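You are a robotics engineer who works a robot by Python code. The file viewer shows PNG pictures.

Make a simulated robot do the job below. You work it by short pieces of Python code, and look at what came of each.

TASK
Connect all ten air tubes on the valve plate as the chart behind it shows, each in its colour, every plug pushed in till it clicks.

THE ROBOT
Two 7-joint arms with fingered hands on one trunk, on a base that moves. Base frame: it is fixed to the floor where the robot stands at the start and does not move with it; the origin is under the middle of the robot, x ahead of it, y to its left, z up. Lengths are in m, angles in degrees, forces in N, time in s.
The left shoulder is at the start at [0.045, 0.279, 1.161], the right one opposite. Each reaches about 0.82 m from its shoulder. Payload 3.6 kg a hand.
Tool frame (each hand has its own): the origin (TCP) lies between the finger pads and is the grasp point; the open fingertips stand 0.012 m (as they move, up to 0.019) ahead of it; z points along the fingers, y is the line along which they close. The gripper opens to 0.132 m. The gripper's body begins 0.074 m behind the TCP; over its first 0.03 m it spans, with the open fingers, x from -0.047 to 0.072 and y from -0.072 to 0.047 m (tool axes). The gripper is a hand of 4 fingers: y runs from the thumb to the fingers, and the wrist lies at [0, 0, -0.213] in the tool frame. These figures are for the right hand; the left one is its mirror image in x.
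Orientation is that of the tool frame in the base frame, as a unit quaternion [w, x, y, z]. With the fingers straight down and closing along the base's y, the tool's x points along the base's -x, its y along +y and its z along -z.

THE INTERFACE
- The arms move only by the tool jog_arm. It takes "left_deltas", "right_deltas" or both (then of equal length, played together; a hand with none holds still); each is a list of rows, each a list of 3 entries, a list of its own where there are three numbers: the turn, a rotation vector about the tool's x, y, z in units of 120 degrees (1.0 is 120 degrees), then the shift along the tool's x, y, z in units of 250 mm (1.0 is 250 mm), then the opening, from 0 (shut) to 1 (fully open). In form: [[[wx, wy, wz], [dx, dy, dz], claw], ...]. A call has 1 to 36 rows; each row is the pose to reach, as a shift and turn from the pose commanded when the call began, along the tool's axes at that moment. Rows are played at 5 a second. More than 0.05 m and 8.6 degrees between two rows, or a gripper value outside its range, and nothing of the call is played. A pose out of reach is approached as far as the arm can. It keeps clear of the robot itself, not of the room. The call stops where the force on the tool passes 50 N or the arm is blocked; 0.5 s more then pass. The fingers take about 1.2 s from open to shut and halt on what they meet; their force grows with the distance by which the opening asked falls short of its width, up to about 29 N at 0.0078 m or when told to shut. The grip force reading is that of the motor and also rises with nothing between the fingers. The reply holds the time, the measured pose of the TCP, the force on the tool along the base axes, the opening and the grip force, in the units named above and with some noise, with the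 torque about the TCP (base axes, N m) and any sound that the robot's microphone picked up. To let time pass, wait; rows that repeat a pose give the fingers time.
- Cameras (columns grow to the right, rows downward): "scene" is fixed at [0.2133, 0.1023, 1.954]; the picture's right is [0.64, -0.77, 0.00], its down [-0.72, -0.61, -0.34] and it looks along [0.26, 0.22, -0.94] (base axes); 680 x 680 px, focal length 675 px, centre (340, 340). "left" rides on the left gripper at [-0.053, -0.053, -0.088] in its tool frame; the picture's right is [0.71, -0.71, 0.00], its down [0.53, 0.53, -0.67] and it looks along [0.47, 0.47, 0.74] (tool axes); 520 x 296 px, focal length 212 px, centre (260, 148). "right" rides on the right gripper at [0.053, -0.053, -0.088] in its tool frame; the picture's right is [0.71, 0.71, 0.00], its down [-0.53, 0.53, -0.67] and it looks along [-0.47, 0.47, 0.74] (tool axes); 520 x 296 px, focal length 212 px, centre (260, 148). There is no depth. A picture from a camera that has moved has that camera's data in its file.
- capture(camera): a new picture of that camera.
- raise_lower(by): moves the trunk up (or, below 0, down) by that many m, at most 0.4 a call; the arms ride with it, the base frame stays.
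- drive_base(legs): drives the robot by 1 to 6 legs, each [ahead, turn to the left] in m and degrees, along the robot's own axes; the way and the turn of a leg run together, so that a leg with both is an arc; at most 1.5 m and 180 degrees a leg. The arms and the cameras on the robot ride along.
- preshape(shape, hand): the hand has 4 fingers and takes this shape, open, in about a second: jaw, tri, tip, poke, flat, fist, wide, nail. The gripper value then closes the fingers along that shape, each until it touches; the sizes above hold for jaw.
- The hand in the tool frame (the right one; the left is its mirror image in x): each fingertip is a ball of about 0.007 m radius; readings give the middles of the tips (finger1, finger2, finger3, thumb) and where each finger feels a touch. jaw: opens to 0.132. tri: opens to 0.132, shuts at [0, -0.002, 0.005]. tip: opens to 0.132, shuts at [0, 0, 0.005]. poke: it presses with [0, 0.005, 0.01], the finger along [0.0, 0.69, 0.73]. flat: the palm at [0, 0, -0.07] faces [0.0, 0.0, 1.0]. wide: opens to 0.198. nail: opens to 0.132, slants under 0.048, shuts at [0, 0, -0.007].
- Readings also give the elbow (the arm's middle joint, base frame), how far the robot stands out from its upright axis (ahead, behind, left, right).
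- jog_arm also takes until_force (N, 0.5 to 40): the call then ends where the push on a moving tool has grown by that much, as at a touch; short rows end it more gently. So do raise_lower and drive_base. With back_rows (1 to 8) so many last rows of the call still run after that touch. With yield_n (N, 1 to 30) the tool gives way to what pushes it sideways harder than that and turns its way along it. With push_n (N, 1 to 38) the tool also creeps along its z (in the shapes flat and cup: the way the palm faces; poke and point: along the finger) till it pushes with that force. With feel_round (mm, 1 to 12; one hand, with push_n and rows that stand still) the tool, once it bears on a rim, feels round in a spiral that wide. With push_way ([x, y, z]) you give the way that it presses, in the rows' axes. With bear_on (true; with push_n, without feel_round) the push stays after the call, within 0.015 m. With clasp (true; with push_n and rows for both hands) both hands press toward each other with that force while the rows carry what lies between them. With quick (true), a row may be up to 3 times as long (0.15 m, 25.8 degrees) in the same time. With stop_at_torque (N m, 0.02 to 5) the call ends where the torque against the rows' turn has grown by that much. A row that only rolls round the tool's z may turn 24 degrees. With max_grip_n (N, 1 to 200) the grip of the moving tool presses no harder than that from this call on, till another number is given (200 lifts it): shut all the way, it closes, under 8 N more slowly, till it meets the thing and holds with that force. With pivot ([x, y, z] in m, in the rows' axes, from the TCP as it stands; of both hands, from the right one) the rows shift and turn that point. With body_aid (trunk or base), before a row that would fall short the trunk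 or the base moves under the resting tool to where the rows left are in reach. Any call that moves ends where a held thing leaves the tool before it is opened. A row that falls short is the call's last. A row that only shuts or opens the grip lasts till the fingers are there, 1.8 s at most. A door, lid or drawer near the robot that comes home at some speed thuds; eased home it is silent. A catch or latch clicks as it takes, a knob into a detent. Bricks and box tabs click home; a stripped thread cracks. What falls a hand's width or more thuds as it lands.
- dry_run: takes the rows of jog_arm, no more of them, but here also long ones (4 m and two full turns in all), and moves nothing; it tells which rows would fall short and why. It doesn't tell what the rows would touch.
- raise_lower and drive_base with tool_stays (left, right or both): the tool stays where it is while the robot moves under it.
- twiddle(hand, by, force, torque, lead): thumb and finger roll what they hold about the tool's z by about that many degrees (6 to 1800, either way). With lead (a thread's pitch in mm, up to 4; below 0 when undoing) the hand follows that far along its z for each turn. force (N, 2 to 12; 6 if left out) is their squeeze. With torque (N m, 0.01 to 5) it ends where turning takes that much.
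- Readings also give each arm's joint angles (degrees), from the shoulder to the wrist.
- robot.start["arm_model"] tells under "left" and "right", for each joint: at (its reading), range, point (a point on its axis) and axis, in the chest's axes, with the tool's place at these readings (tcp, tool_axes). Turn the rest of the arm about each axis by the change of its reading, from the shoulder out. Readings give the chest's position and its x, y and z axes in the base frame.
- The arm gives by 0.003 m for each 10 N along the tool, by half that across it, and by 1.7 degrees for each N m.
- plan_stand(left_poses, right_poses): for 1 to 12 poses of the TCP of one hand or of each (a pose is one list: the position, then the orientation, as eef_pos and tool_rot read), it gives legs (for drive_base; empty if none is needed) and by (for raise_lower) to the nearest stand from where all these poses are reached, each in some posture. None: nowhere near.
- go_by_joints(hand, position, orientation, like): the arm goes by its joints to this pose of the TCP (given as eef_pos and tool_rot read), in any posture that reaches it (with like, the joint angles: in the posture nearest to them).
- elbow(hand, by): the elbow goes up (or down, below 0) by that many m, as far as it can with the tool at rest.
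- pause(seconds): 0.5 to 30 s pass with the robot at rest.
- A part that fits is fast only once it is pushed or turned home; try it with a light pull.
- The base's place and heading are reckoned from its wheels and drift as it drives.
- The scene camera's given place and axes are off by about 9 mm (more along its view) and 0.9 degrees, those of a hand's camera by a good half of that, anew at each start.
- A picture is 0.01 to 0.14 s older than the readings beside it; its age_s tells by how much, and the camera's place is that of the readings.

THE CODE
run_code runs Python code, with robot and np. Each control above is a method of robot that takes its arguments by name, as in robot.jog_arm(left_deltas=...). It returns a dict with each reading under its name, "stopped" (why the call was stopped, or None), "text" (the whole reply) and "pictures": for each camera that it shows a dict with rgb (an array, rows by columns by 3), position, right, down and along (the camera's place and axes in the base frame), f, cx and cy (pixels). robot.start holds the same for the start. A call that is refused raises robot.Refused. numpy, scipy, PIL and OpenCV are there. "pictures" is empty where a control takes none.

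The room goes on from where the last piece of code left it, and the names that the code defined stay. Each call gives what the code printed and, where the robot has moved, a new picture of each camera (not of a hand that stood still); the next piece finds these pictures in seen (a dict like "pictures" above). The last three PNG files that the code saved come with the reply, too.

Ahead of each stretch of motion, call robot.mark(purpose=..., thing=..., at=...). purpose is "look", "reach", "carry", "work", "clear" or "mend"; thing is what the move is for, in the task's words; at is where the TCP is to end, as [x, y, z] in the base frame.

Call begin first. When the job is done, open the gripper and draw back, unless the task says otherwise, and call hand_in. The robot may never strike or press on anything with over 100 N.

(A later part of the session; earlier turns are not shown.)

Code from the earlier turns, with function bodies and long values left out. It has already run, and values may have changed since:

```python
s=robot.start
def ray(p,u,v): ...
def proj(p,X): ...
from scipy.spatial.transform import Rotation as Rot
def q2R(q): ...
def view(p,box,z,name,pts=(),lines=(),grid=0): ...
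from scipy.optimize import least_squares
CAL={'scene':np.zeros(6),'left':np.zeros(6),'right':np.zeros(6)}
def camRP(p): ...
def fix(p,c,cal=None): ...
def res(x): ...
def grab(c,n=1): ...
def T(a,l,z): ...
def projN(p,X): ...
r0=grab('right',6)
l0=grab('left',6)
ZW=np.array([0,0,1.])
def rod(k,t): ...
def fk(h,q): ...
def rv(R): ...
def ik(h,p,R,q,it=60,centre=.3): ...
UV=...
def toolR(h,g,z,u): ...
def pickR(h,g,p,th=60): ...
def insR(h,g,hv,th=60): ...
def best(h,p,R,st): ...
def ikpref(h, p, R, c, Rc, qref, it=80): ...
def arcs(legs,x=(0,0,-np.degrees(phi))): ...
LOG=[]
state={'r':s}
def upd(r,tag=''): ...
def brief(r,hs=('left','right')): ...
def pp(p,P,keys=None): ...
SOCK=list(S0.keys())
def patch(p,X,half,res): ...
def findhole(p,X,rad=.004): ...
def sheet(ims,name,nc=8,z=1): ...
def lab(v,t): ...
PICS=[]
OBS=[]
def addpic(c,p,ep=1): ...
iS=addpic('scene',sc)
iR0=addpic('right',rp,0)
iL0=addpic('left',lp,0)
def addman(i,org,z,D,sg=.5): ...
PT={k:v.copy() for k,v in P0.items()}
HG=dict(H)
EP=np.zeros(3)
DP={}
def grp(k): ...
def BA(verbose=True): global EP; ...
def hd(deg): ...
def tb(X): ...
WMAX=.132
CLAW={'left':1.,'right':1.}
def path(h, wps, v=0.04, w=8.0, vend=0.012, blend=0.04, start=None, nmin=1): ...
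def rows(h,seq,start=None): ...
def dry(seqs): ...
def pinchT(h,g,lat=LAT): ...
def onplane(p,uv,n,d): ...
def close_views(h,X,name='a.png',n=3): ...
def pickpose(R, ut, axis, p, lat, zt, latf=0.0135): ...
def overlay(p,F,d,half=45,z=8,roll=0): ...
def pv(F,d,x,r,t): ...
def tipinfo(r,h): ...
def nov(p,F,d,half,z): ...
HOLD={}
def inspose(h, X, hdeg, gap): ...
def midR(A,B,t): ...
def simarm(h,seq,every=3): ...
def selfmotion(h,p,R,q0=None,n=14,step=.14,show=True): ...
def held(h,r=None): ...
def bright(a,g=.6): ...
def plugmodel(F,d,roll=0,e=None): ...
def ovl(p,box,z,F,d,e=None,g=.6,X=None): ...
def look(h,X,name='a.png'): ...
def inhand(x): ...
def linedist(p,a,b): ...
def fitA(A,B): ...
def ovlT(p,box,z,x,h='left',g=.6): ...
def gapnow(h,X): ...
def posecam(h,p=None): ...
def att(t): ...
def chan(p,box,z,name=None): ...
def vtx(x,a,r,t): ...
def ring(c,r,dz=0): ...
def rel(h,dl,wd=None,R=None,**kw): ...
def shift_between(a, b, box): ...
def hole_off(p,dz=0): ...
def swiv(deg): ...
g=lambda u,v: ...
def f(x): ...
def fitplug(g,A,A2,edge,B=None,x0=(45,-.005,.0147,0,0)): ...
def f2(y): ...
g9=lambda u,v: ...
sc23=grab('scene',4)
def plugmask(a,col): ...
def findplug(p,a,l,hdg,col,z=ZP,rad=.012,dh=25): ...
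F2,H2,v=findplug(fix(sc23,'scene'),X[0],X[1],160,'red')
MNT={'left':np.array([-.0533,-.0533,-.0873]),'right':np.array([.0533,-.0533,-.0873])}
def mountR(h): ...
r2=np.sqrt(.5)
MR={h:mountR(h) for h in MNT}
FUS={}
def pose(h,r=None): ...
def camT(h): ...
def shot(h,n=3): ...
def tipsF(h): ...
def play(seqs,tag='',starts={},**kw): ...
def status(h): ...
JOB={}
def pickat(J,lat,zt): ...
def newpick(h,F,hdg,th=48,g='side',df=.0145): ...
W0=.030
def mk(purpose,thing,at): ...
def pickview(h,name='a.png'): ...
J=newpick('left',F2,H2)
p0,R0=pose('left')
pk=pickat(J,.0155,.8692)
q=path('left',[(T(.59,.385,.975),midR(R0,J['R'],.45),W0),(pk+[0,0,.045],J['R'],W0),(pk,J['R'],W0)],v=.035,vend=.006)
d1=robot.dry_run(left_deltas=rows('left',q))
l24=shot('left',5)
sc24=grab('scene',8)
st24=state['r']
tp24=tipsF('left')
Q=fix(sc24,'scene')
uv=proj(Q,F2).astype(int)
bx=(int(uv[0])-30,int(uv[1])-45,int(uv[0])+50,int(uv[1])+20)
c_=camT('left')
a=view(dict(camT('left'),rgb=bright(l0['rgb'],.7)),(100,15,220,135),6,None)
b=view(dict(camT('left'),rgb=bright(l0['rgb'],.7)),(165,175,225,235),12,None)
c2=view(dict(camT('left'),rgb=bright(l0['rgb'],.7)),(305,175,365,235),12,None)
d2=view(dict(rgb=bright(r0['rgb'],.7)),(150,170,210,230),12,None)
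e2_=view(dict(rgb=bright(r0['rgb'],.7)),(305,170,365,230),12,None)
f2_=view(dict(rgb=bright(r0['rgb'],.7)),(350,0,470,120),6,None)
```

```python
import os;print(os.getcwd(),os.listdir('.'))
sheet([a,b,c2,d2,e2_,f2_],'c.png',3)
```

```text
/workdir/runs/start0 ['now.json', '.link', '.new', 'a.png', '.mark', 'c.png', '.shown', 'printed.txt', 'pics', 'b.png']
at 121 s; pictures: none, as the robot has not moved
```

View /workdir/runs/start0/c.png

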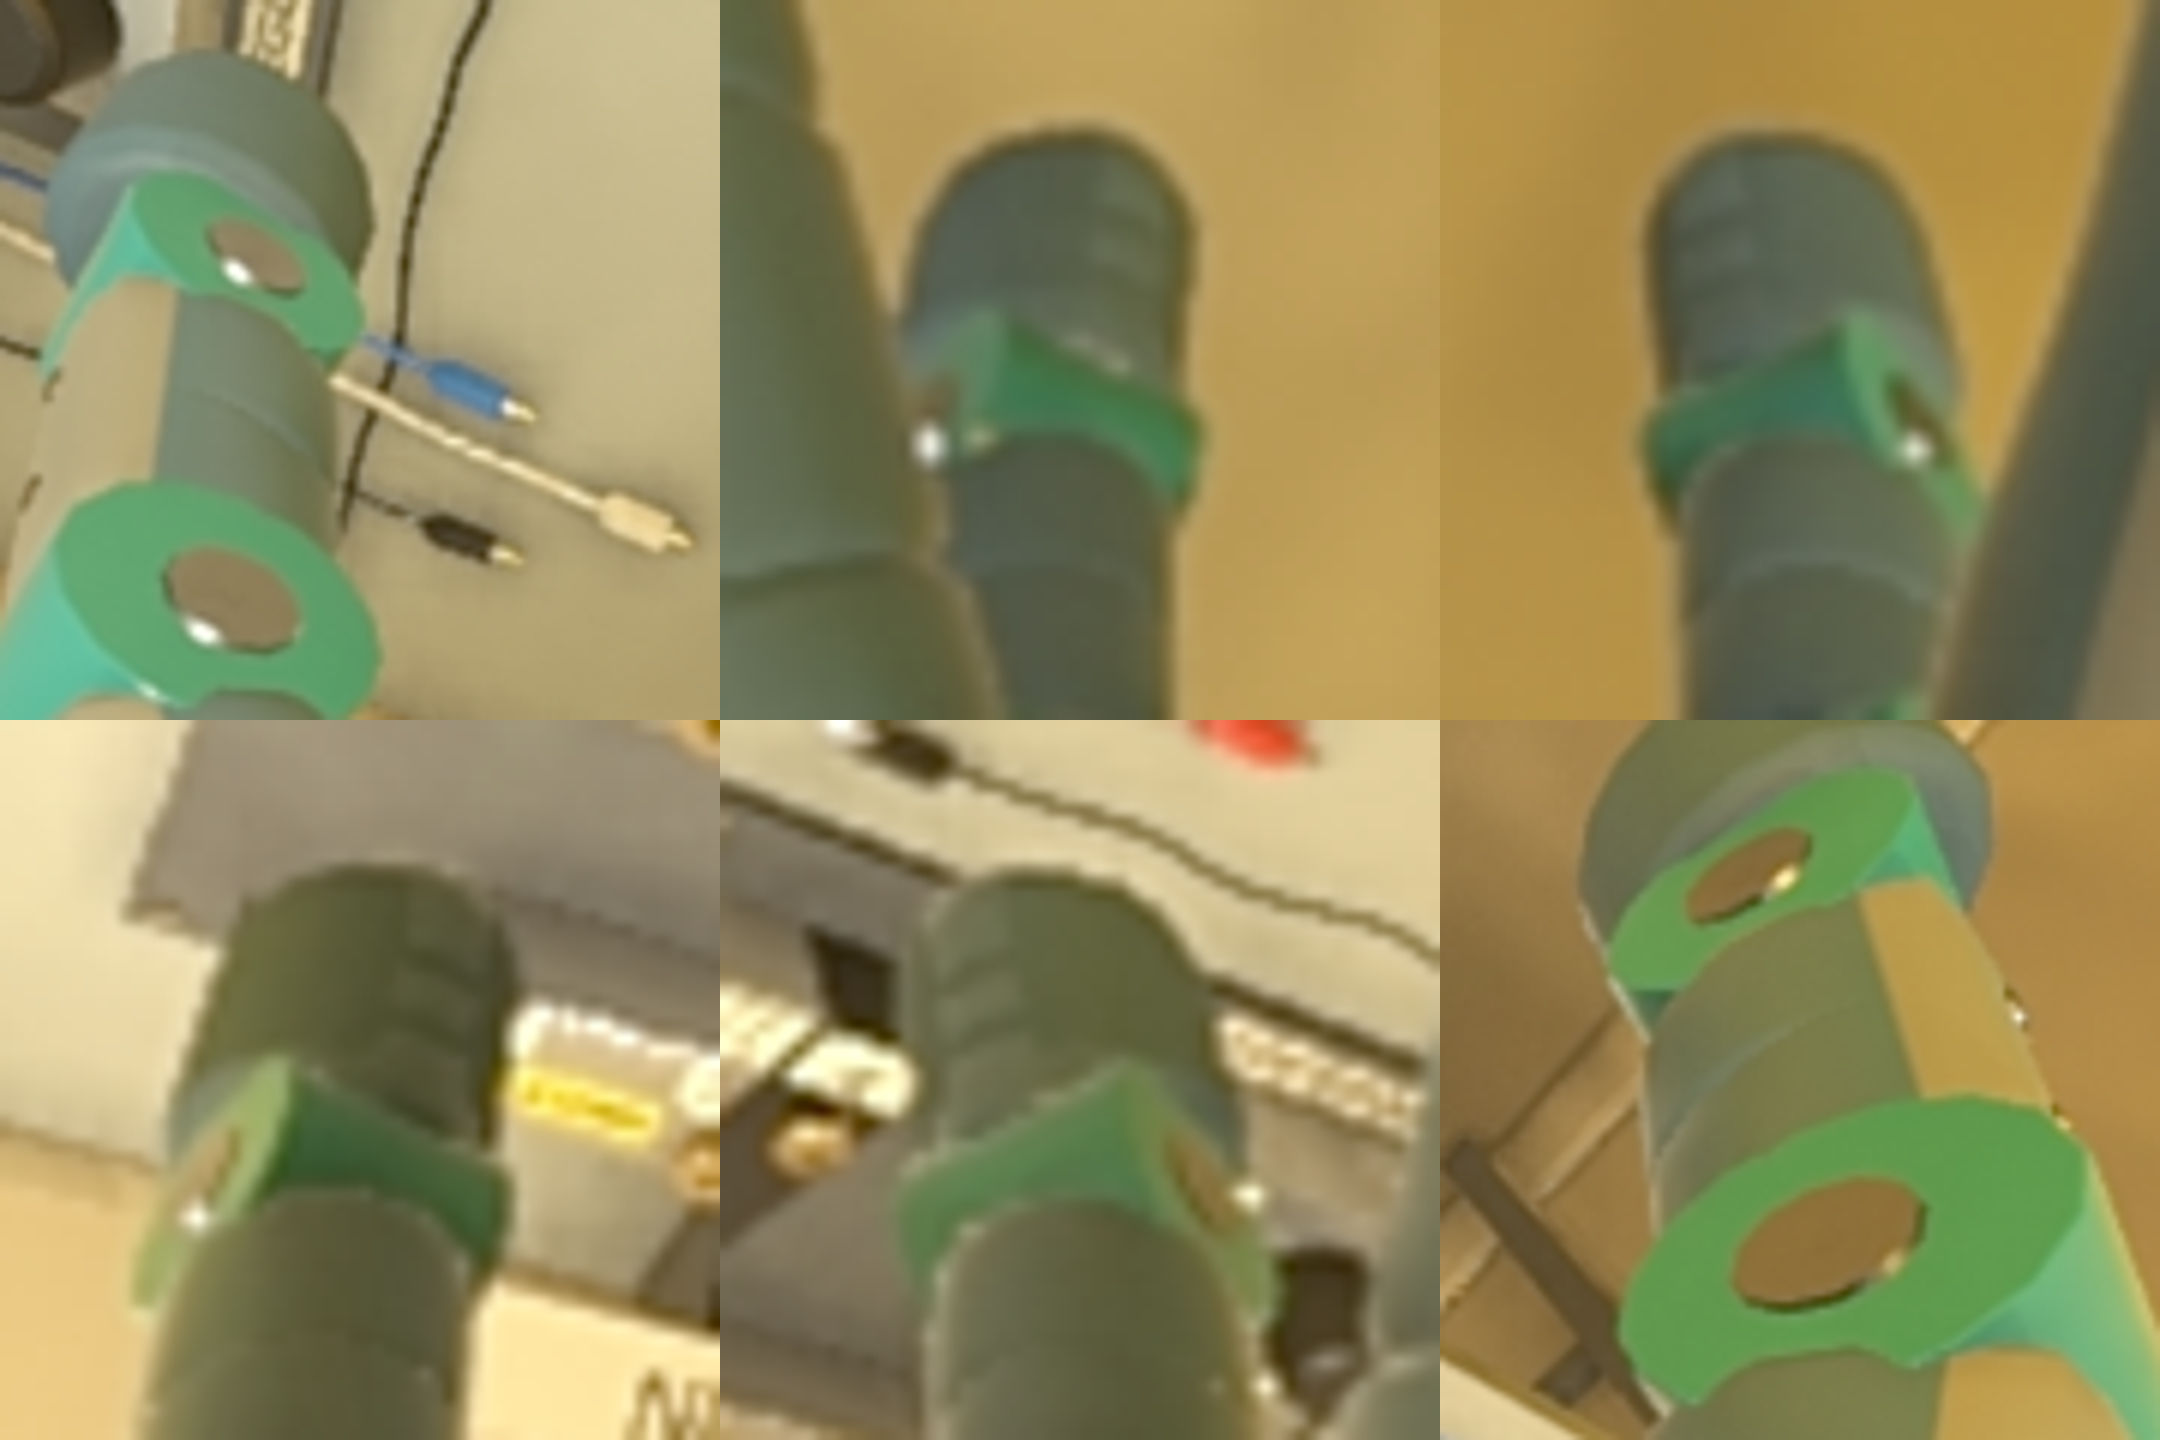

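```python
def fdir(h,i):
    sx=1 if h=='right' else -1;return [np.array([sx,0,0.]),np.array([0,1.,0]),np.array([-sx,0,0.])][i]
def fside(h,i):
    sx=1 if h=='right' else -1;return np.array([0,-1.,0]) if i!=1 else np.array([sx,0,0.])
G_=lambda o,z:(lambda u,v:np.array(o)+np.array([u,v])/z)
g24=G_((140,85),7)
DISC=[('left',0,0,'D',(142.67,57.67)),('left',0,0,'P',(138.5,115.0)),('left',0,2,'D',(344.4,210.0)),('left',0,1,'D',(183.3,209.2)),
('right',0,0,'D',(401.7,26.0)),('right',0,0,'P',(414.7,87.2)),('right',0,1,'D',(345.4,208.75)),('right',0,2,'D',(167.3,208.2)),
('left',1,0,'D',g24(560,160)),('left',1,0,'P',g24(307,302)),('left',1,1,'D',g24(535,663)),('left',1,2,'D',g24(1210,663)),('left',1,2,'P',g24(1360,990))]
SIL=[]
def sil(h,st,i,g,pts):SIL.extend((h,st,i,g(*q)) for q in pts)
sil('left',0,1,G_((165,175),12),[(355,127),(475,240),(230,170),(440,160)]);sil('left',0,2,G_((305,175),12),[(335,128),(205,240),(455,165),(245,160)]);sil('left',0,0,G_((100,15),6),[(215,50),(320,100),(120,82)])
sil('right',0,2,G_((150,170),12),[(395,142),(520,255),(250,180)]);sil('right',0,1,G_((305,170),12),[(315,143),(192,250),(445,190)])
sil('left',1,2,g24,[(960,535),(1065,447),(1130,485),(990,475)]);sil('left',1,1,g24,[(777,530),(745,470),(752,595)]);sil('left',1,0,g24,[(720,135),(763,220),(735,300)])
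TIPN=[(.0728,.005),(.0217,.0047)]
FM=np.array([.0205,.025,.0085,.0085,.0078,.001,.0095, 0.,-.5,.55,.35])
def fingres(cal,m):
    L3,L2,hD,hP,rho,so,rho2=m[:7];out=[];C={}
    for h in('left','right'):
        R=MR[h]@Rot.from_rotvec(cal[h][3:]).as_matrix();C[h]=dict(position=MNT[h]+MR[h]@cal[h][:3],right=R[:,0],down=R[:,1],along=R[:,2],f=211.5,cx=260.,cy=148.)
    def pts(h,st,i):
        a,b=m[7+2*st:9+2*st];e=fdir(h,i);t=e*TIPN[st][0]+ZW*TIPN[st][1];D=t+L3*(e*np.sin(a)-ZW*np.cos(a));return t,D,D+L2*(e*np.sin(b)-ZW*np.cos(b))
    for h,st,i,k,uv in DISC:
        t,D,P=pts(h,st,i);X=(D+hD*fside(h,i)) if k=='D' else P+hP*fside(h,i);out+=list((proj(C[h],X)-uv)/(.9 if i==0 else .7))
    for h,st,i,uv in SIL:
        t,D,P=pts(h,st,i);o,d=ray(C[h],*uv);a=t+(D-t)/L3*so;k=np.linspace(0,.7,15)[:,None];X=a+(D-a)*k
        out.append((np.linalg.norm(np.cross(X-o,d),axis=1)-(rho+(rho2-rho)*k[:,0])).min()/.0005)
    return np.r_[out,(rho-so-.007)/.0005,(rho2-.0095)/.0005,(hD-.0085)/.002,(hP-.0085)/.002]
import inspect
def BA(verbose=True):
    global EP,FM
    nm=sorted({o[1] for o in OBS if isinstance(o[1],str)});Gs=['valve','cyl','plug'];cs=list(CAL);n0=24+len(FM);n1=n0+3*len(nm)
    x0=np.r_[np.concatenate([CAL[c] for c in cs]),[HG[g] for g in Gs],EP,FM,np.concatenate([PT[k] for k in nm]),np.concatenate([DP.get(i,np.zeros(6)) for i in range(len(PICS))])]
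    base=[camRP(p) for c,p,e in PICS];pi=np.array([o[0] for o in OBS]);UVo=np.array([o[2] for o in OBS]);SG=np.array([o[3] for o in OBS])
    idx=np.array([nm.index(o[1]) if isinstance(o[1],str) else -1 for o in OBS]);KX=np.array([np.zeros(3) if isinstance(o[1],str) else o[1][0] for o in OBS]);KE=np.array([1 if isinstance(o[1],str) else o[1][1] for o in OBS])
    ff=np.array([PICS[i][1]['f'] for i in pi]);cc=np.array([[PICS[i][1]['cx'],PICS[i][1]['cy']] for i in pi])
    B_R=np.array([b[0] for b in base]);B_o=np.array([b[1] for b in base]);ci=np.array([cs.index(c) for c,p,e in PICS]);e0=np.array([e==0 and c!='scene' for c,p,e in PICS])
    gi=[(j,grp(k)) for j,k in enumerate(nm) if grp(k)];gj=np.array([j for j,g in gi]);gg=np.array([Gs.index(g.strip('~')) for j,g in gi]);go=np.array([-.006 if g[-1]=='~' else 0 for j,g in gi]);gs=np.array([.002 if g[-1]=='~' else .0002 if g!='plug' else .0005 for j,g in gi])
    pri=np.concatenate([(1 if c=='scene' else .6)*np.array([.011,.011,.018,.018,.018,.018]) for c in cs]);pp_=np.array([[.0008]*3+[.0012]*3 if c!='scene' else [1e-4]*6 for c,p,e in PICS]);cache={}
    def f(x):
        C=x[:18].reshape(3,6)[ci]+x[n1:].reshape(-1,6);R=B_R@Rot.from_rotvec(C[:,3:]).as_matrix();o=B_o+np.einsum('nij,nj->ni',B_R,C[:,:3])
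        Re=rod(ZW,x[23]);te=np.array([x[21],x[22],0]);R[e0]=Re@R[e0];o[e0]=o[e0]@Re.T+te
        P=x[n0:n1].reshape(-1,3);X=np.where((idx>=0)[:,None],P[idx],np.where((KE==0)[:,None],KX@Re.T+te,KX))
        Y=np.einsum('nji,nj->ni',R[pi],X-o[pi]);e=(cc+ff[:,None]*Y[:,:2]/Y[:,2:]-UVo)/SG[:,None]
        key=np.r_[x[:18],x[24:n0]].tobytes()
        if key not in cache:cache[key]=fingres({c:x[6*i:6*i+6] for i,c in enumerate(cs)},x[24:n0])
        return np.r_[e.ravel(),cache[key],(P[gj,2]-x[18:21][gg]-go)/gs,x[:18]/pri,x[21:24]/[.02,.02,.03],(x[n1:].reshape(-1,6)/pp_).ravel(),(x[20]-.8665)/.0008,(x[18]-x[19])/.002]
    so=least_squares(f,x0,x_scale=.003,loss='soft_l1',f_scale=2.,max_nfev=40);x=so.x
    for i,c in enumerate(cs):CAL[c]=x[6*i:6*i+6].copy()
    for g,v in zip(Gs,x[18:21]):HG[g]=v
    EP=x[21:24].copy();FM=x[24:n0].copy()
    for j,k in enumerate(nm):PT[k]=x[n0+3*j:n0+3*j+3].copy()
    for i in range(len(PICS)):DP[i]=x[n1+6*i:n1+6*i+6].copy()
    e=so.fun[:2*len(OBS)].reshape(-1,2);cov=np.linalg.inv(so.jac.T@so.jac);sd=np.sqrt(np.diag(cov))
    if verbose:
        print('cost',round(so.cost,1),'n',len(OBS),'H',{g:round(float(HG[g]),4) for g in Gs},'EP',EP,'FM',FM)
        for i,c in enumerate(cs):print(c,CAL[c],'sd',sd[6*i:6*i+6])
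        for o,v in zip(OBS,e):
            if np.abs(v).max()>2.5:print('  res',o[0],o[1] if isinstance(o[1],str) else 'tip',v*o[3])
        print('fing',fingres(CAL,FM).round(1))
    return {k:sd[n0+3*j:n0+3*j+3] for j,k in enumerate(nm)}
# own fingertips as seen at the start are now covered by the finger model
OBS=[o for o in OBS if not(o[0] in(iR0,iL0) and not isinstance(o[1],str))]
# the second red plug: front face corners in the hand camera, face centre in the scene camera
iP=addpic('left',l24);gp=G_((199,89),10);PT['red2']=F2.copy()
OBS.append((iP,'red2',(gp(553,327)+gp(553,505)+gp(618,405)+gp(485,425))/4,.5));OBS.append((iS,'red2',proj(fix(sc23,'scene'),F2),.35))
addman(iP,(140,85),7,dict(bl4N=(765,1060),bk4N=(880,1085),whN=(1040,790)),1.)
addman(iS,(int(uv[0])-30,int(uv[1])-45),16,{}) 
for i,q in[(1,(500,512)),(2,(313,588)),(3,(552,765))]:OBS.append((iS,(tp24[i],1),np.array(bx[:2])+np.array(q)/16,1.))
sd=BA()
for k in SOCK+['red2']:print(k,tb(PT[k]),sd[k])
```

```text
cost 62.2 n 136 H {'valve': 0.9062, 'cyl': 0.9052, 'plug': 0.8665} EP [ 0.0005 -0.0031  0.0109] FM [ 0.0174  0.028   0.0063  0.0068  0.0084  0.0016  0.0095 -0.2729 -0.3631  0.8744  0.377 ]
scene [ 0.0053 -0.0033 -0.0043  0.0039 -0.0296 -0.0067] sd [0.0033 0.0031 0.0014 0.0028 0.0029 0.0014]
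left [-0.0017 -0.0011 -0.0028  0.0063 -0.006  -0.0022] sd [0.0004 0.0005 0.0005 0.0027 0.0028 0.002 ]
right [ 0.0021  0.0024  0.0097  0.0015  0.0006 -0.0023] sd [0.0003 0.0003 0.0005 0.0017 0.0018 0.0019]
fing [-0.  -0.5 -0.1 -1.6  0.1 -0.5  0.2 -0.2  0.7 -0.4 -0.2  0.4 -1.3 -0.4  0.6 -0.2 -0.5 -0.4 -0.2  0.2 -1.6  0.1  0.1  0.5 -0.1  0.7 -1.  -1.2  0.6 -0.8 -0.5
 -0.5  1.2 -0.3  1.  -0.   1.3  0.1 -0.   1.2  0.3 -1.1  0.6 -0.6  1.1  1.  -0.2 -0.3  0.3 -2.2  1.5 -0.4 -1.9 -0.4 -0.1 -1.1 -0.8]
GI [0.839  0.4237 0.9052] [0.0008 0.0012 0.001 ]
GO [0.8385 0.3553 0.9052] [0.0008 0.0011 0.001 ]
CO [0.838  0.248  0.9052] [0.0008 0.001  0.001 ]
CI [0.8374 0.1798 0.9052] [0.0008 0.0009 0.001 ]
NO [0.8365 0.043  0.9053] [0.0008 0.0008 0.001 ]
NI [ 0.8363 -0.025   0.9052] [0.0009 0.0008 0.001 ]
REG [0.6823 0.4079 0.9062] [0.0005 0.0009 0.0007]
P [0.6819 0.3005 0.9062] [0.0006 0.0008 0.0007]
B1 [0.7275 0.2613 0.9062] [0.0006 0.0008 0.0007]
B2 [0.7273 0.2231 0.9061] [0.0006 0.0008 0.0007]
B3 [0.7272 0.185  0.9061] [0.0006 0.0007 0.0007]
B4 [0.7269 0.147  0.9061] [0.0006 0.0007 0.0007]
A1 [0.6816 0.2613 0.9062] [0.0006 0.0008 0.0007]
A2 [0.6813 0.2232 0.9062] [0.0005 0.0007 0.0007]
A3 [0.6811 0.1853 0.9062] [0.0005 0.0007 0.0007]
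A4 [0.6809 0.1472 0.9062] [0.0005 0.0007 0.0007]
AIR [0.6807 0.0694 0.9062] [0.0006 0.0006 0.0007]
BLOW [0.6804 0.0292 0.9061] [0.0006 0.0006 0.0007]
VAC [ 0.6804 -0.0108  0.9061] [0.0006 0.0006 0.0007]
CUP [ 0.68   -0.0679  0.9063] [0.0006 0.0006 0.0007]
red2 [0.5188 0.4082 0.8665] [0.0008 0.0008 0.0007]
at 121 s; pictures: none, as the robot has not moved
```

```python
def pickfix(h,A,B,P=None,dz=0):
    J=JOB[h];P=P or J['P'];g=G_(J['box'][:2],10);sg=np.sign(np.cross(J['p'],ZW)@(J['F']-P['position']));t=60 if sg>0 else 120
    def f(x):
        F=J['F']+T(x[0],x[1],dz);d=hd(J['hdg']+x[2]);return np.r_[proj(P,pv(F,d,-.02,.0069,t))-g(*A),proj(P,pv(F,d,0,.0069,t))-g(*B),x[2]/6]
    o=least_squares(f,[0,0,0],x_scale=[.001,.001,1]);v=T(o.x[0],o.x[1],0);print('axial %.1f far %.1f yaw %.1f'%(v@J['p']*1000,sg*v@np.cross(J['p'],ZW)*1000,o.x[2]),o.fun.round(1));return J['F']+v,J['hdg']+o.x[2]
J['P']=fix(l24,'left');Fn,Hn=pickfix('left',(400,648),(620,495))
J2=newpick('left',Fn,Hn);J2.update(P=J['P'],box=J['box']);J=J2
ZT=.8686
def closeon(h,zt=ZT,shut=True):
    J=JOB[h];R=J['R']
    q=[(pickat(J,.0155,zt+.0005),R,W0),(pickat(J,.0155,zt),R,.025),(pickat(J,.0138,zt),R,.020),(pickat(J,.012,zt),R,.015),(pickat(J,.0106,zt),R,.015)]
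    q+=[(q[-1][0],R,0 if shut else .015)]*2
    return play({h:q},max_grip_n=7)
r=closeon('left');status('left');pickview('left')
```

```text
axial -1.6 far 2.9 yaw -1.2 [-0.4  0.1  0.5 -0.1 -0.2]
t127.5 left tcp [0.529  0.4047 0.8806] F [ 0.4 -0.2  0.8] w 0.0167 g 7.1 q [  66   43  -97   76  -73   97 -109] elb [0.5  0.51 1.2 ] left extent 0.593
   tips [[-15.6, 0.0, 3.9], [0.4, 12.9, 4.3], [6.1, -0.5, 0.8], [-0.1, -9.1, 1.9]] z [869.8 871.1 883.5 884.1] touch [[-13, 4, 8], [-4, 12, 9], None, None]
at 128 s; pictures: scene, left, a.png
```

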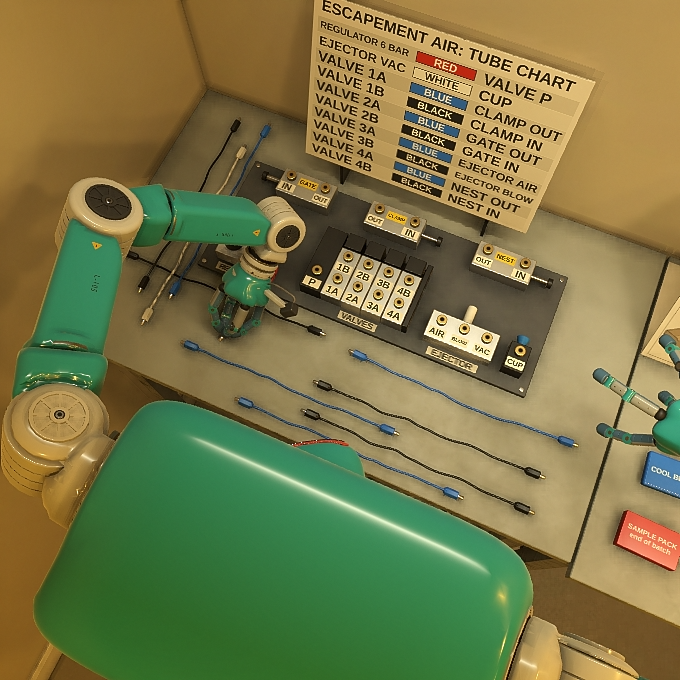

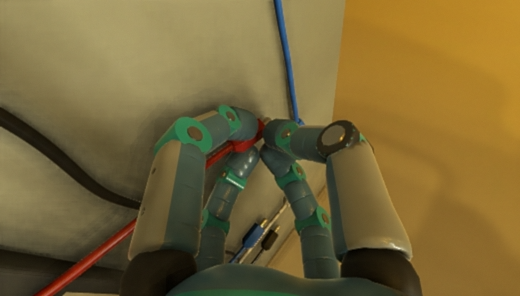

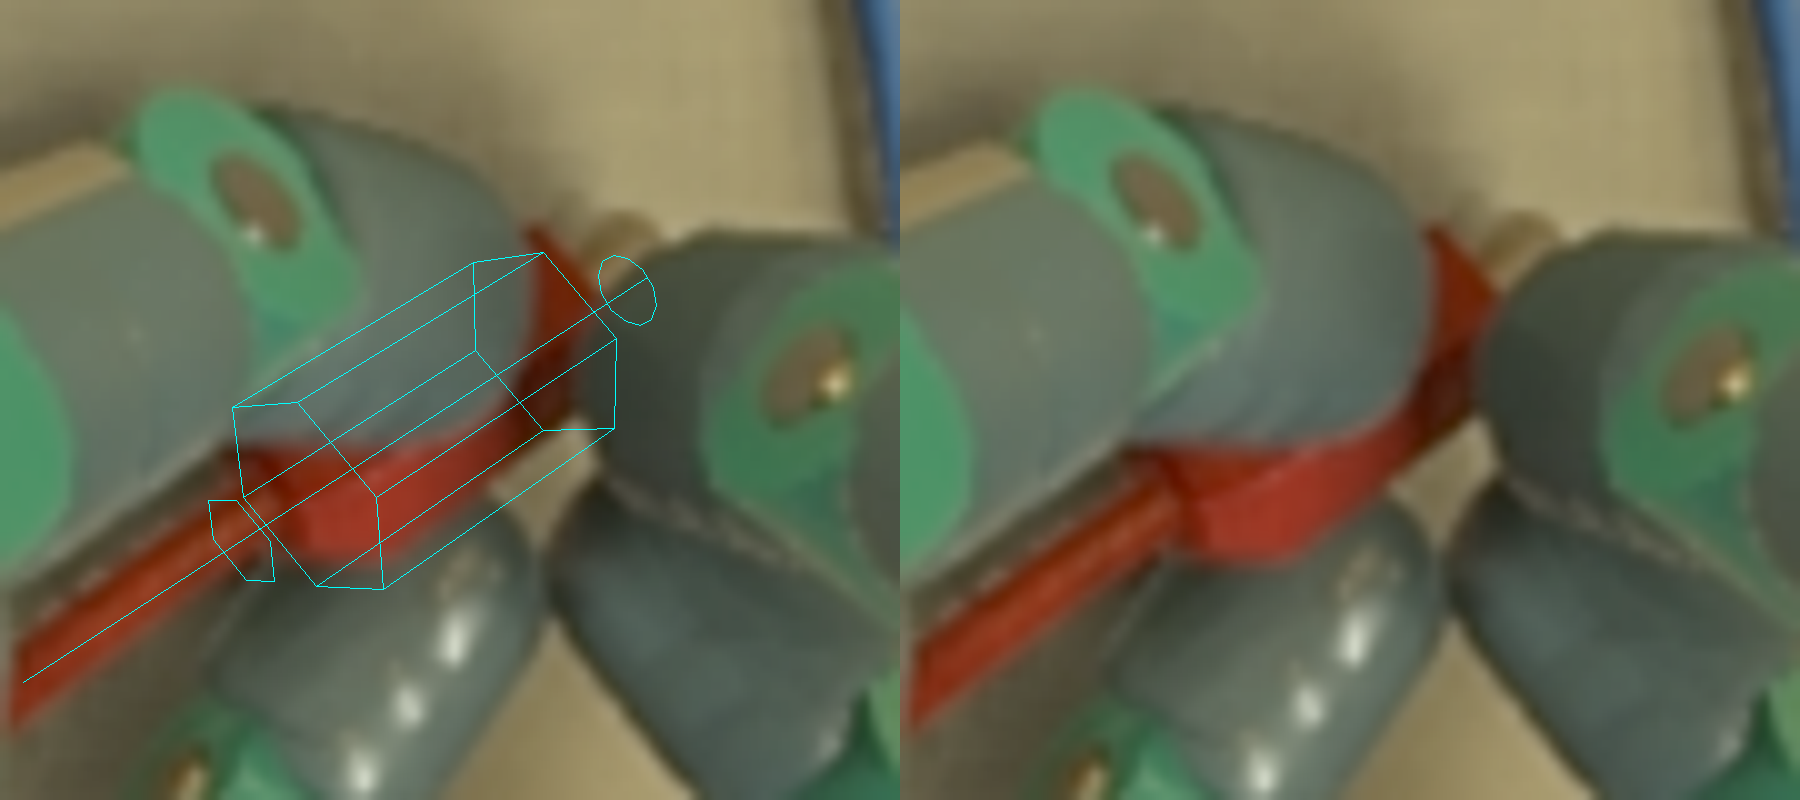

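```python
import inspect, types, time
names=[k for k,v in globals().items() if isinstance(v,types.FunctionType)]
print(UV,HOLD,ZT,W0,WMAX,CLAW)
status('left');status('right')
sc=grab('scene',4)
```

```text
{('right', 'side'): array([-0.7071, -0.7071,  0.    ]), ('right', 'top'): array([ 0.7071, -0.7071,  0.    ]), ('right', 'side2'): array([0.7071, 0.7071, 0.    ]), ('left', 'side'): array([ 0.7071, -0.7071,  0.    ]), ('left', 'top'): array([-0.7071, -0.7071,  0.    ]), ('left', 'side2'): array([-0.7071,  0.7071,  0.    ])} {'left': {'F': array([-0.0028,  0.0028,  0.018 ]), 'd': array([ 0.4731, -0.4731,  0.7431]), 'ut': array([ 0.7071, -0.7071,  0.    ])}} 0.8686 0.03 0.132 {'left': 0.0, 'right': 1.0}
t127.5 left tcp [0.529  0.4047 0.8806] F [ 0.4 -0.2  0.8] w 0.0167 g 7.1 q [  66   43  -97   76  -73   97 -109] elb [0.5  0.51 1.2 ] left extent 0.593
   tips [[-15.6, 0.0, 3.9], [0.4, 12.9, 4.3], [6.1, -0.5, 0.8], [-0.1, -9.1, 1.9]] z [869.8 871.1 883.5 884.1] touch [[-13, 4, 8], [-4, 12, 9], None, None]
t127.5 right tcp [ 0.6219 -0.2132  1.0655] F [-0.5 -0.   0.4] w 0.1318 g 0.1 q [  0  59   3 123 -94  57  20] elb [ 0.25 -0.46  1.11] left extent 0.593
   tips [[72.1, -0.1, 4.8], [-0.1, 72.4, 4.6], [-72.2, -0.1, 4.1], [-0.2, -73.4, 4.7]] z [1021.  1020.9 1105.  1105.5] touch []
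at 131 s; pictures: none, as the robot has not moved
```

```python
view(sc,(0,0,680,680),2,'a.png')
J=JOB['left'];P=fix(shot('left',5),'left');bx=J['box'];print(bx,tb(J['F']),J['hdg'])
sheet([ovl(P,bx,10,J['F'],J['p'],g=.7),ovl(P,bx,10,None,None,g=.7)],'b.png',2)
view(P,(0,0,520,296),3,'c.png')
```

```text
(205, 96, 295, 176) [0.5187 0.4093 0.8665] 162.83843889736391
at 134 s; pictures: a.png, b.png, c.png
```

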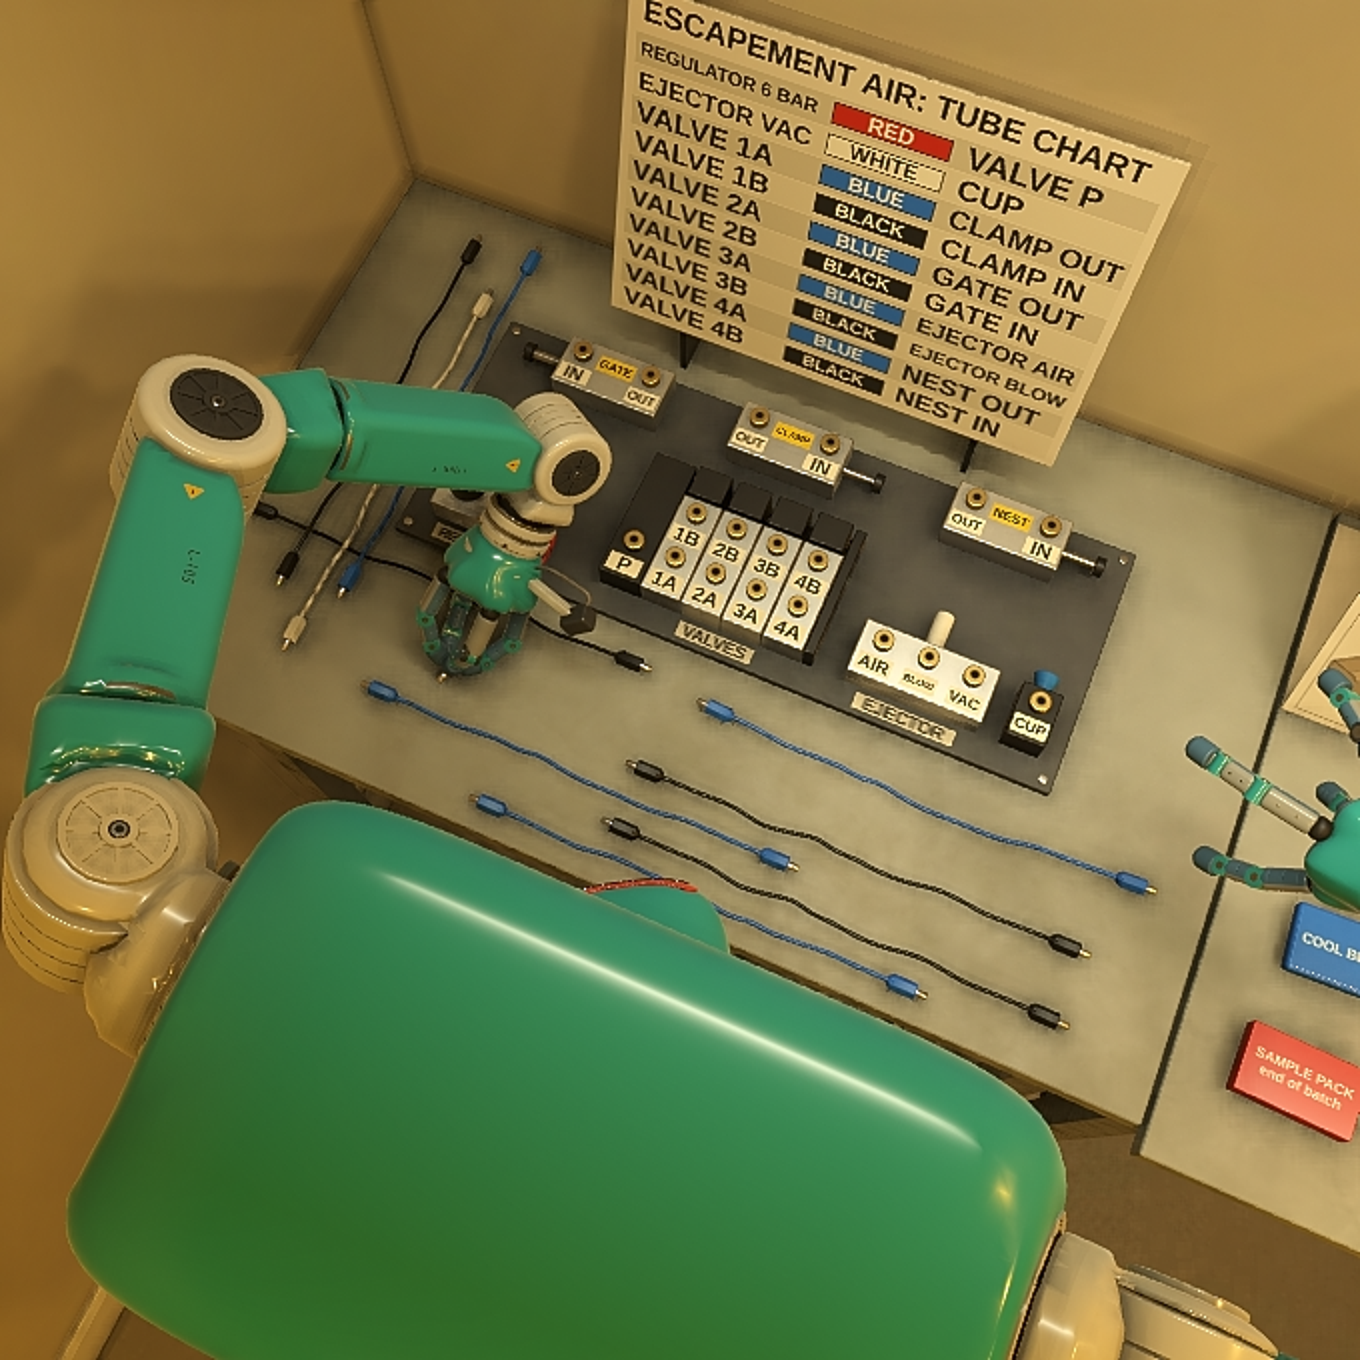

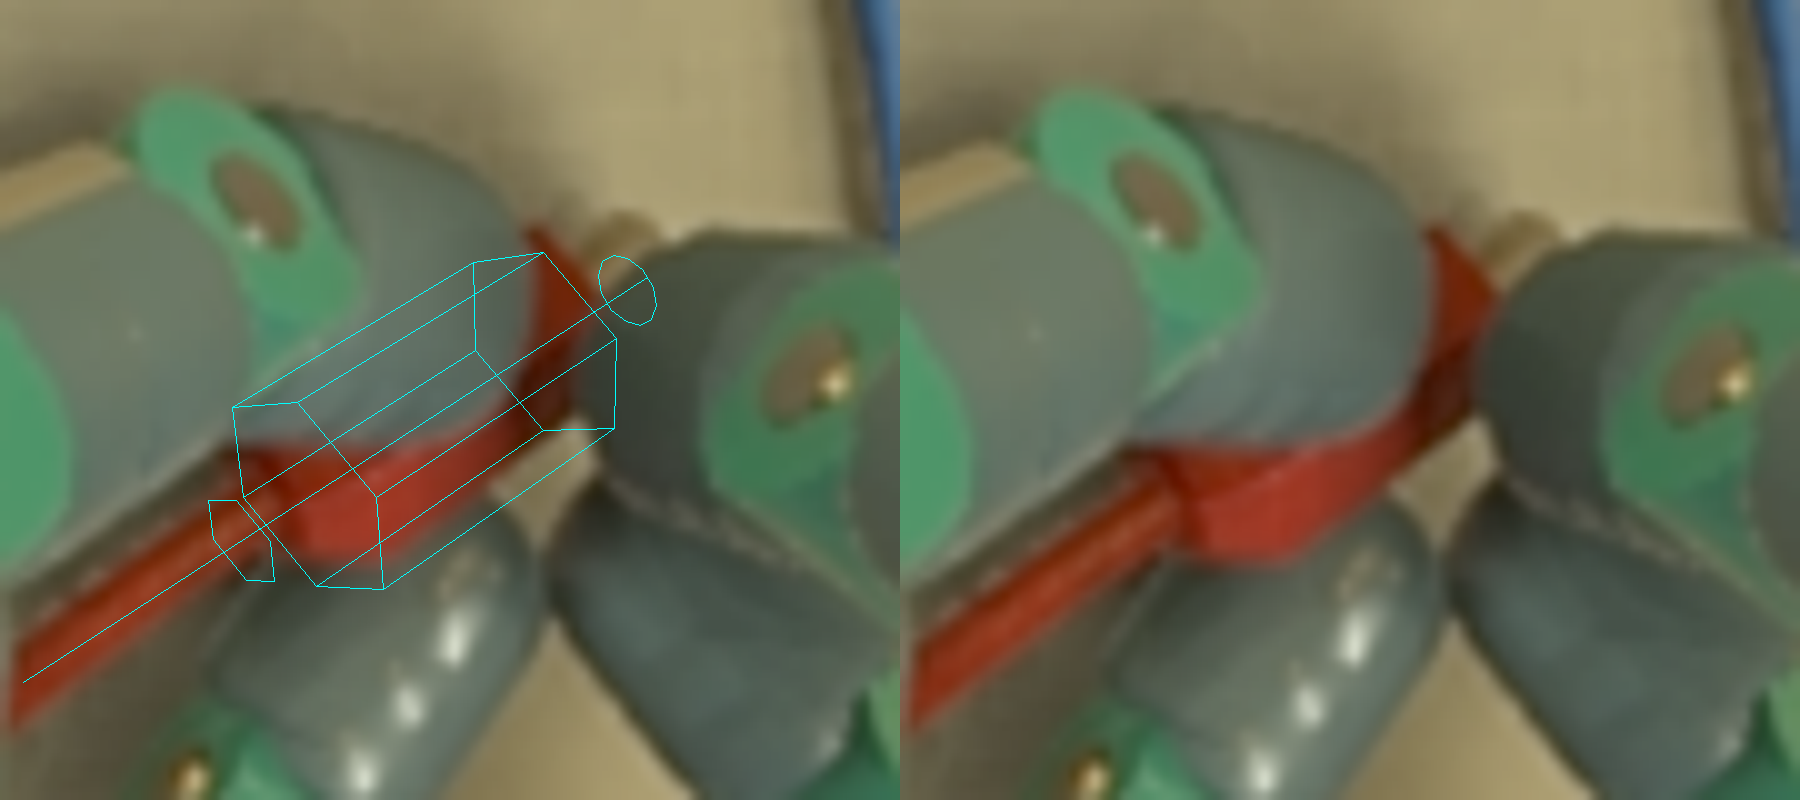

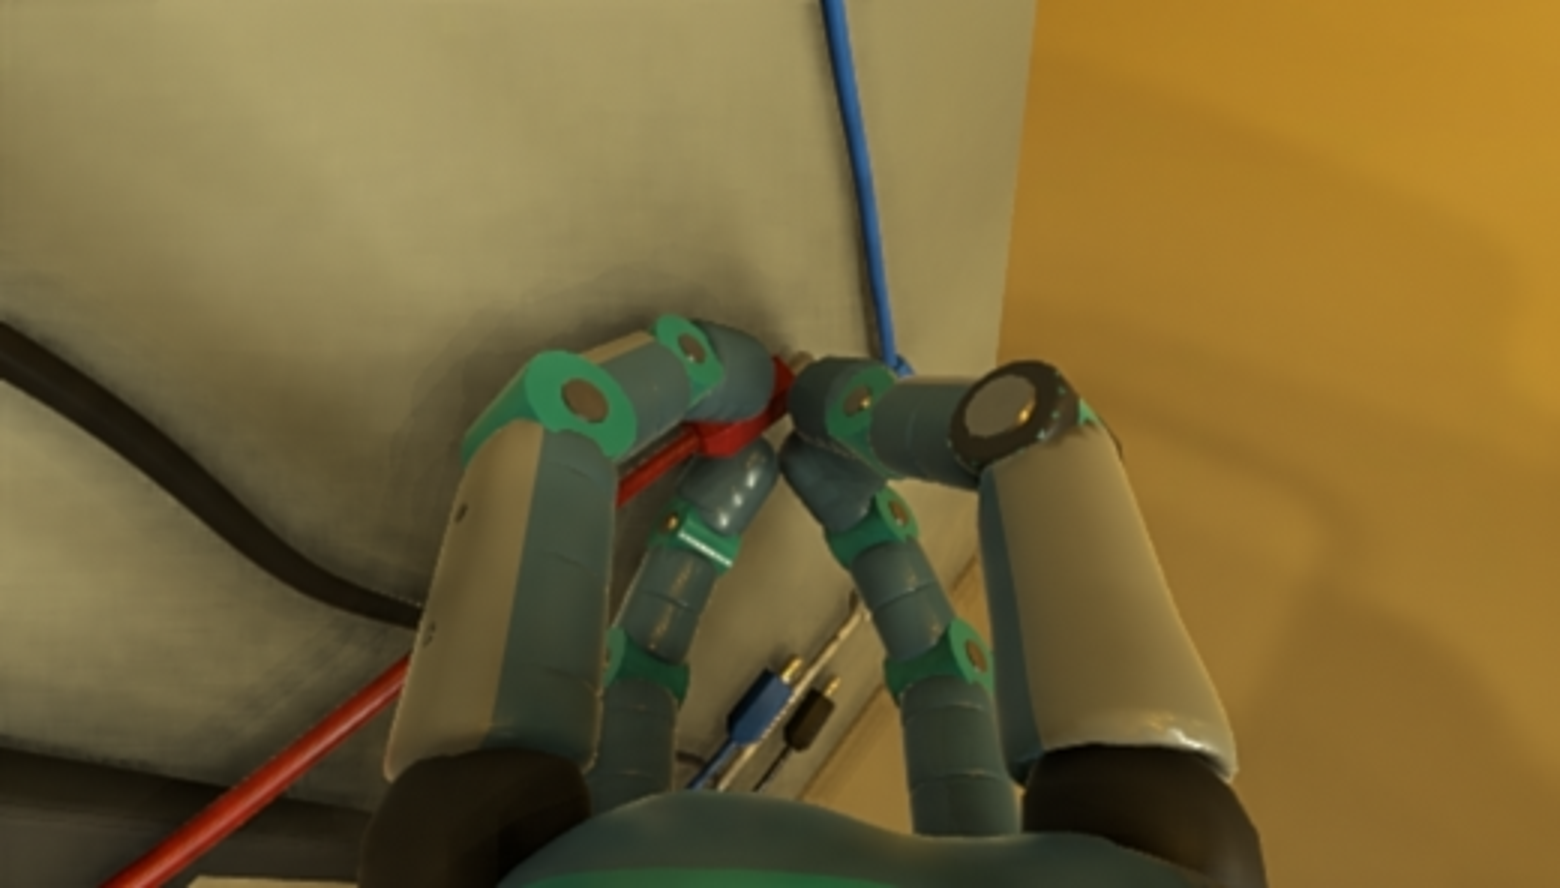

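```python
print(type(LOG),len(LOG),type(LOG[-1]))
for e in LOG[-45:]:
    r=e if isinstance(e,dict) else e[1]
    try:
        print(r['time_s'],tb(np.array(r['left_eef_pos'])).round(4),'w',r['left_width'],'g',r['left_gripper_force'],(np.array(r['left_fingertips'])*1000).round(1).tolist(),[None if t is None else (np.array(t)*1000).round().astype(int).tolist() for t in r.get('left_touch',[])])
    except Exception as ex:print(ex)
```

```text
<class 'list'> 38 <class 'tuple'>
2.1 [0.4701 0.363  1.2934] w 0.1321 g 0.0 [[-72.9, 0.5, 4.5], [-0.1, 72.0, 4.8], [73.2, -0.4, 5.5], [-0.2, -73.2, 5.5]] []
7.8 [0.4691 0.3639 1.2947] w 0.1321 g 0.0 [[-72.9, 0.5, 4.5], [-0.1, 72.0, 4.8], [73.2, -0.4, 5.5], [-0.2, -73.2, 5.5]] []
11.8 [ 0.305  -0.1993  1.0292] w 0.1321 g 0.1 [[-72.9, 0.5, 4.5], [-0.1, 72.0, 4.8], [73.2, -0.4, 5.5], [-0.2, -73.2, 5.5]] []
17.5 [ 0.5529 -0.0026  1.0299] w 0.1321 g 0.1 [[-72.9, 0.5, 4.5], [-0.1, 72.0, 4.8], [73.2, -0.4, 5.5], [-0.2, -73.2, 5.5]] []
19.2 [ 0.554  -0.041   0.9183] w 0.0477 g 3.7 [[-28.8, -0.4, 5.6], [0.5, 28.1, 5.3], [28.4, 0.2, 5.8], [-0.2, -35.2, 5.7]] []
19.8 [ 0.5521 -0.0415  0.9182] w 0.0361 g 0.0 [[-20.8, -0.3, 4.6], [0.3, 21.3, 4.0], [21.2, 0.6, 3.8], [0.4, -24.0, 3.4]] []
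22.0 [ 0.5537 -0.0386  0.8884] w 0.0422 g 0.0 [[-26.5, 0.5, 4.7], [-0.1, 26.7, 5.7], [27.5, -0.5, 4.9], [0.0, -27.7, 5.5]] []
23.1 [ 0.555  -0.0415  0.8841] w 0.0304 g 0.1 [[-13.6, -0.6, 1.9], [-0.8, 16.7, 2.5], [14.7, 0.0, 3.5], [-0.3, -18.9, 3.1]] []
24.0 [ 0.5536 -0.0408  0.886 ] w 0.0363 g 0.1 [[-24.1, 0.0, 5.3], [-0.6, 25.6, 5.5], [24.5, -0.5, 5.2], [0.8, -25.2, 4.5]] [None, [-4, 42, -3], None, None]
25.6 [ 0.5557 -0.0408  0.8814] w 0.0115 g 0.0 [[-14.7, -0.1, 5.3], [0.4, 18.4, 5.4], [13.6, 0.1, 5.4], [0.3, -11.1, 5.6]] [[-13, 4, 6], [-4, 18, 9], None, None]
27.3 [ 0.555  -0.0415  0.8808] w 0.0 g 5.1 [[-6.5, -0.2, 8.1], [0.4, 18.4, 5.4], [5.7, 0.6, 9.6], [0.1, -4.6, 7.2]] [[-6, 1, 8], [-3, 16, 8], None, None]
28.4 [ 0.5547 -0.0409  0.8846] w 0.0308 g 0.0 [[-21.7, -0.3, 3.4], [-0.2, 22.1, 5.0], [22.4, -0.4, 6.5], [-0.1, -22.3, 4.8]] []
29.6 [ 0.5521 -0.0431  0.8811] w 0.0241 g 0.1 [[-17.5, -0.3, 5.5], [0.3, 18.5, 5.8], [19.0, -0.1, 4.4], [-0.3, -18.7, 6.0]] [None, [-4, 22, 9], None, None]
31.7 [ 0.5526 -0.043   0.8814] w 0.0141 g 0.0 [[-15.1, 0.2, 7.2], [0.0, 14.0, 4.4], [13.0, -0.3, 6.1], [0.0, -14.2, 4.8]] [[-13, 3, 8], [-4, 13, 6], None, None]
33.7 [ 0.5516 -0.0438  0.9101] w 0.0127 g 6.7 [[-12.6, 0.8, 5.9], [-0.4, 13.1, 5.5], [6.7, 0.4, 1.9], [0.4, -8.1, 1.8]] [[-12, 4, 10], [-4, 11, 8], None, None]
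38.1 [0.6678 0.3959 0.9567] w 0.0129 g 7.3 [[-12.7, -0.1, 4.9], [-0.4, 13.1, 5.5], [6.7, 0.4, 1.9], [0.4, -8.1, 1.8]] [[-11, 4, 10], [-4, 12, 9], None, None]
39.2 [0.6682 0.3993 0.9393] w 0.0123 g 8.9 [[-12.7, -0.1, 4.9], [-0.4, 13.1, 5.5], [5.5, -0.5, 1.0], [-0.6, -7.1, 2.9]] [[-11, 4, 10], [-4, 12, 10], None, None]
43.0 [0.6717 0.3989 0.9295] w 0.012 g 9.3 [[-12.7, -0.1, 4.9], [-0.4, 13.1, 5.5], [5.5, -0.5, 1.0], [-0.6, -7.1, 2.9]] [[-11, 5, 10], [-4, 12, 9], None, None]
44.5 [0.6715 0.4021 0.9252] w 0.0121 g 9.1 [[-12.7, -0.1, 4.9], [-0.4, 13.1, 5.5], [5.5, -0.5, 1.0], [-0.6, -7.1, 2.9]] [[-12, 4, 10], [-5, 12, 9], None, None]
50.1 [0.6717 0.4024 0.9252] w 0.0121 g 8.8 [[-12.7, -0.1, 4.9], [-0.4, 13.1, 5.5], [5.5, -0.5, 1.0], [-0.6, -7.1, 2.9]] [[-10, 5, 10], [-5, 12, 9], None, None]
57.5 [0.6705 0.3993 0.9274] w 0.0121 g 8.6 [[-12.7, -0.1, 4.9], [-0.4, 13.1, 5.5], [5.5, -0.5, 1.0], [-0.6, -7.1, 2.9]] [[-11, 4, 10], [-4, 12, 9], None, None]
58.8 [0.669  0.3994 0.9249] w 0.0119 g 8.8 [[-12.7, -0.1, 4.9], [-0.4, 13.1, 5.5], [5.5, -0.5, 1.0], [-0.6, -7.1, 2.9]] [[-11, 4, 9], [-4, 11, 10], None, None]
64.1 [0.6708 0.4008 0.9276] w 0.0118 g 9.1 [[-12.7, -0.1, 4.9], [-0.4, 13.1, 5.5], [5.5, -0.5, 1.0], [-0.6, -7.1, 2.9]] [[-12, 4, 10], [-4, 12, 9], None, None]
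68.0 [0.6708 0.4009 0.9253] w 0.0118 g 9.3 [[-12.7, -0.1, 4.9], [-0.4, 13.1, 5.5], [5.5, -0.5, 1.0], [-0.6, -7.1, 2.9]] [[-11, 4, 10], [-3, 12, 9], None, None]
75.1 [0.6709 0.4008 0.9238] w 0.0118 g 9.4 [[-12.2, -0.2, 4.7], [-0.4, 13.1, 5.5], [5.5, -0.5, 1.0], [-0.6, -7.1, 2.9]] [[-11, 4, 10], [-4, 13, 9], None, None]
80.9 [0.6722 0.4004 0.9281] w 0.0118 g 9.0 [[-13.0, 0.2, 4.4], [-0.1, 12.5, 5.3], [5.5, -0.5, 1.0], [-0.6, -7.1, 2.9]] [[-11, 4, 10], [-4, 12, 10], None, None]
85.2 [0.6701 0.399  0.9278] w 0.0116 g 17.3 [[-12.2, -0.2, 4.9], [0.1, 12.5, 5.1], [3.5, -0.3, 0.1], [-0.6, -7.1, 2.9]] [[-12, 4, 9], [-3, 12, 10], None, None]
89.5 [0.6686 0.3975 0.9256] w 0.0116 g 16.5 [[-12.2, -0.2, 4.9], [0.1, 12.5, 5.1], [3.5, -0.3, 0.1], [-0.6, -7.1, 2.9]] [[-12, 4, 10], [-3, 11, 10], None, None]
94.1 [0.6705 0.4    0.9245] w 0.0116 g 17.3 [[-12.2, -0.2, 4.9], [0.1, 12.5, 5.1], [3.5, -0.3, 0.1], [-0.6, -7.1, 2.9]] [[-11, 4, 10], [-3, 11, 10], None, None]
100.5 [0.671  0.3979 0.9154] w 0.0116 g 16.8 [[-12.2, -0.2, 4.9], [0.1, 11.1, 5.3], [3.5, -0.3, 0.1], [-0.6, -7.1, 2.9]] [[-11, 3, 10], [-2, 11, 10], [23, -4, -5], None]
101.6 [0.6719 0.3985 0.9153] w 0.0115 g 17.1 [[-12.2, -0.2, 4.9], [0.1, 11.1, 5.3], [3.5, -0.3, 0.1], [-0.6, -7.1, 2.9]] [[-11, 2, 10], [-4, 11, 8], None, None]
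105.9 [0.6718 0.3983 0.918 ] w 0.0115 g 17.0 [[-12.2, -0.2, 4.9], [0.1, 11.1, 5.3], [3.5, -0.3, 0.1], [-0.6, -7.1, 2.9]] [[-10, 4, 10], [-3, 11, 9], None, None]
107.9 [0.6701 0.3971 0.914 ] w 0.0116 g 16.8 [[-12.2, -0.2, 4.9], [0.1, 11.1, 5.3], [3.5, -0.3, 0.1], [-0.6, -7.1, 2.9]] [[-10, 4, 10], [-3, 11, 10], None, None]
111.5 [0.6699 0.3972 0.9143] w 0.0115 g 16.9 [[-12.2, -0.2, 4.9], [0.1, 11.1, 5.3], [3.5, -0.3, 0.1], [-0.6, -7.1, 2.9]] [[-11, 5, 10], [-3, 12, 9], None, None]
114.9 [0.67   0.3991 0.9159] w 0.0113 g 17.0 [[-12.2, -0.2, 4.9], [0.1, 11.1, 5.3], [3.5, -0.3, 0.1], [-0.6, -7.1, 2.9]] [[-11, 5, 10], [-2, 11, 10], None, None]
117.5 [0.633  0.3731 0.9694] w 0.0275 g 0.0 [[-20.7, -0.3, 4.7], [0.5, 21.0, 4.7], [20.3, 0.2, 5.1], [-0.1, -19.6, 5.6]] []
121.0 [0.5282 0.4037 0.8848] w 0.0297 g 0.0 [[-21.8, 0.0, 4.0], [0.5, 21.0, 4.7], [22.3, -0.4, 5.1], [-0.2, -20.8, 4.7]] []
127.5 [0.5288 0.405  0.8815] w 0.0167 g 7.1 [[-15.6, 0.0, 3.9], [0.4, 12.9, 4.3], [6.1, -0.5, 0.8], [-0.1, -9.1, 1.9]] [[-13, 4, 8], [-4, 12, 9], None, None]
at 134 s; pictures: none, as the robot has not moved
```

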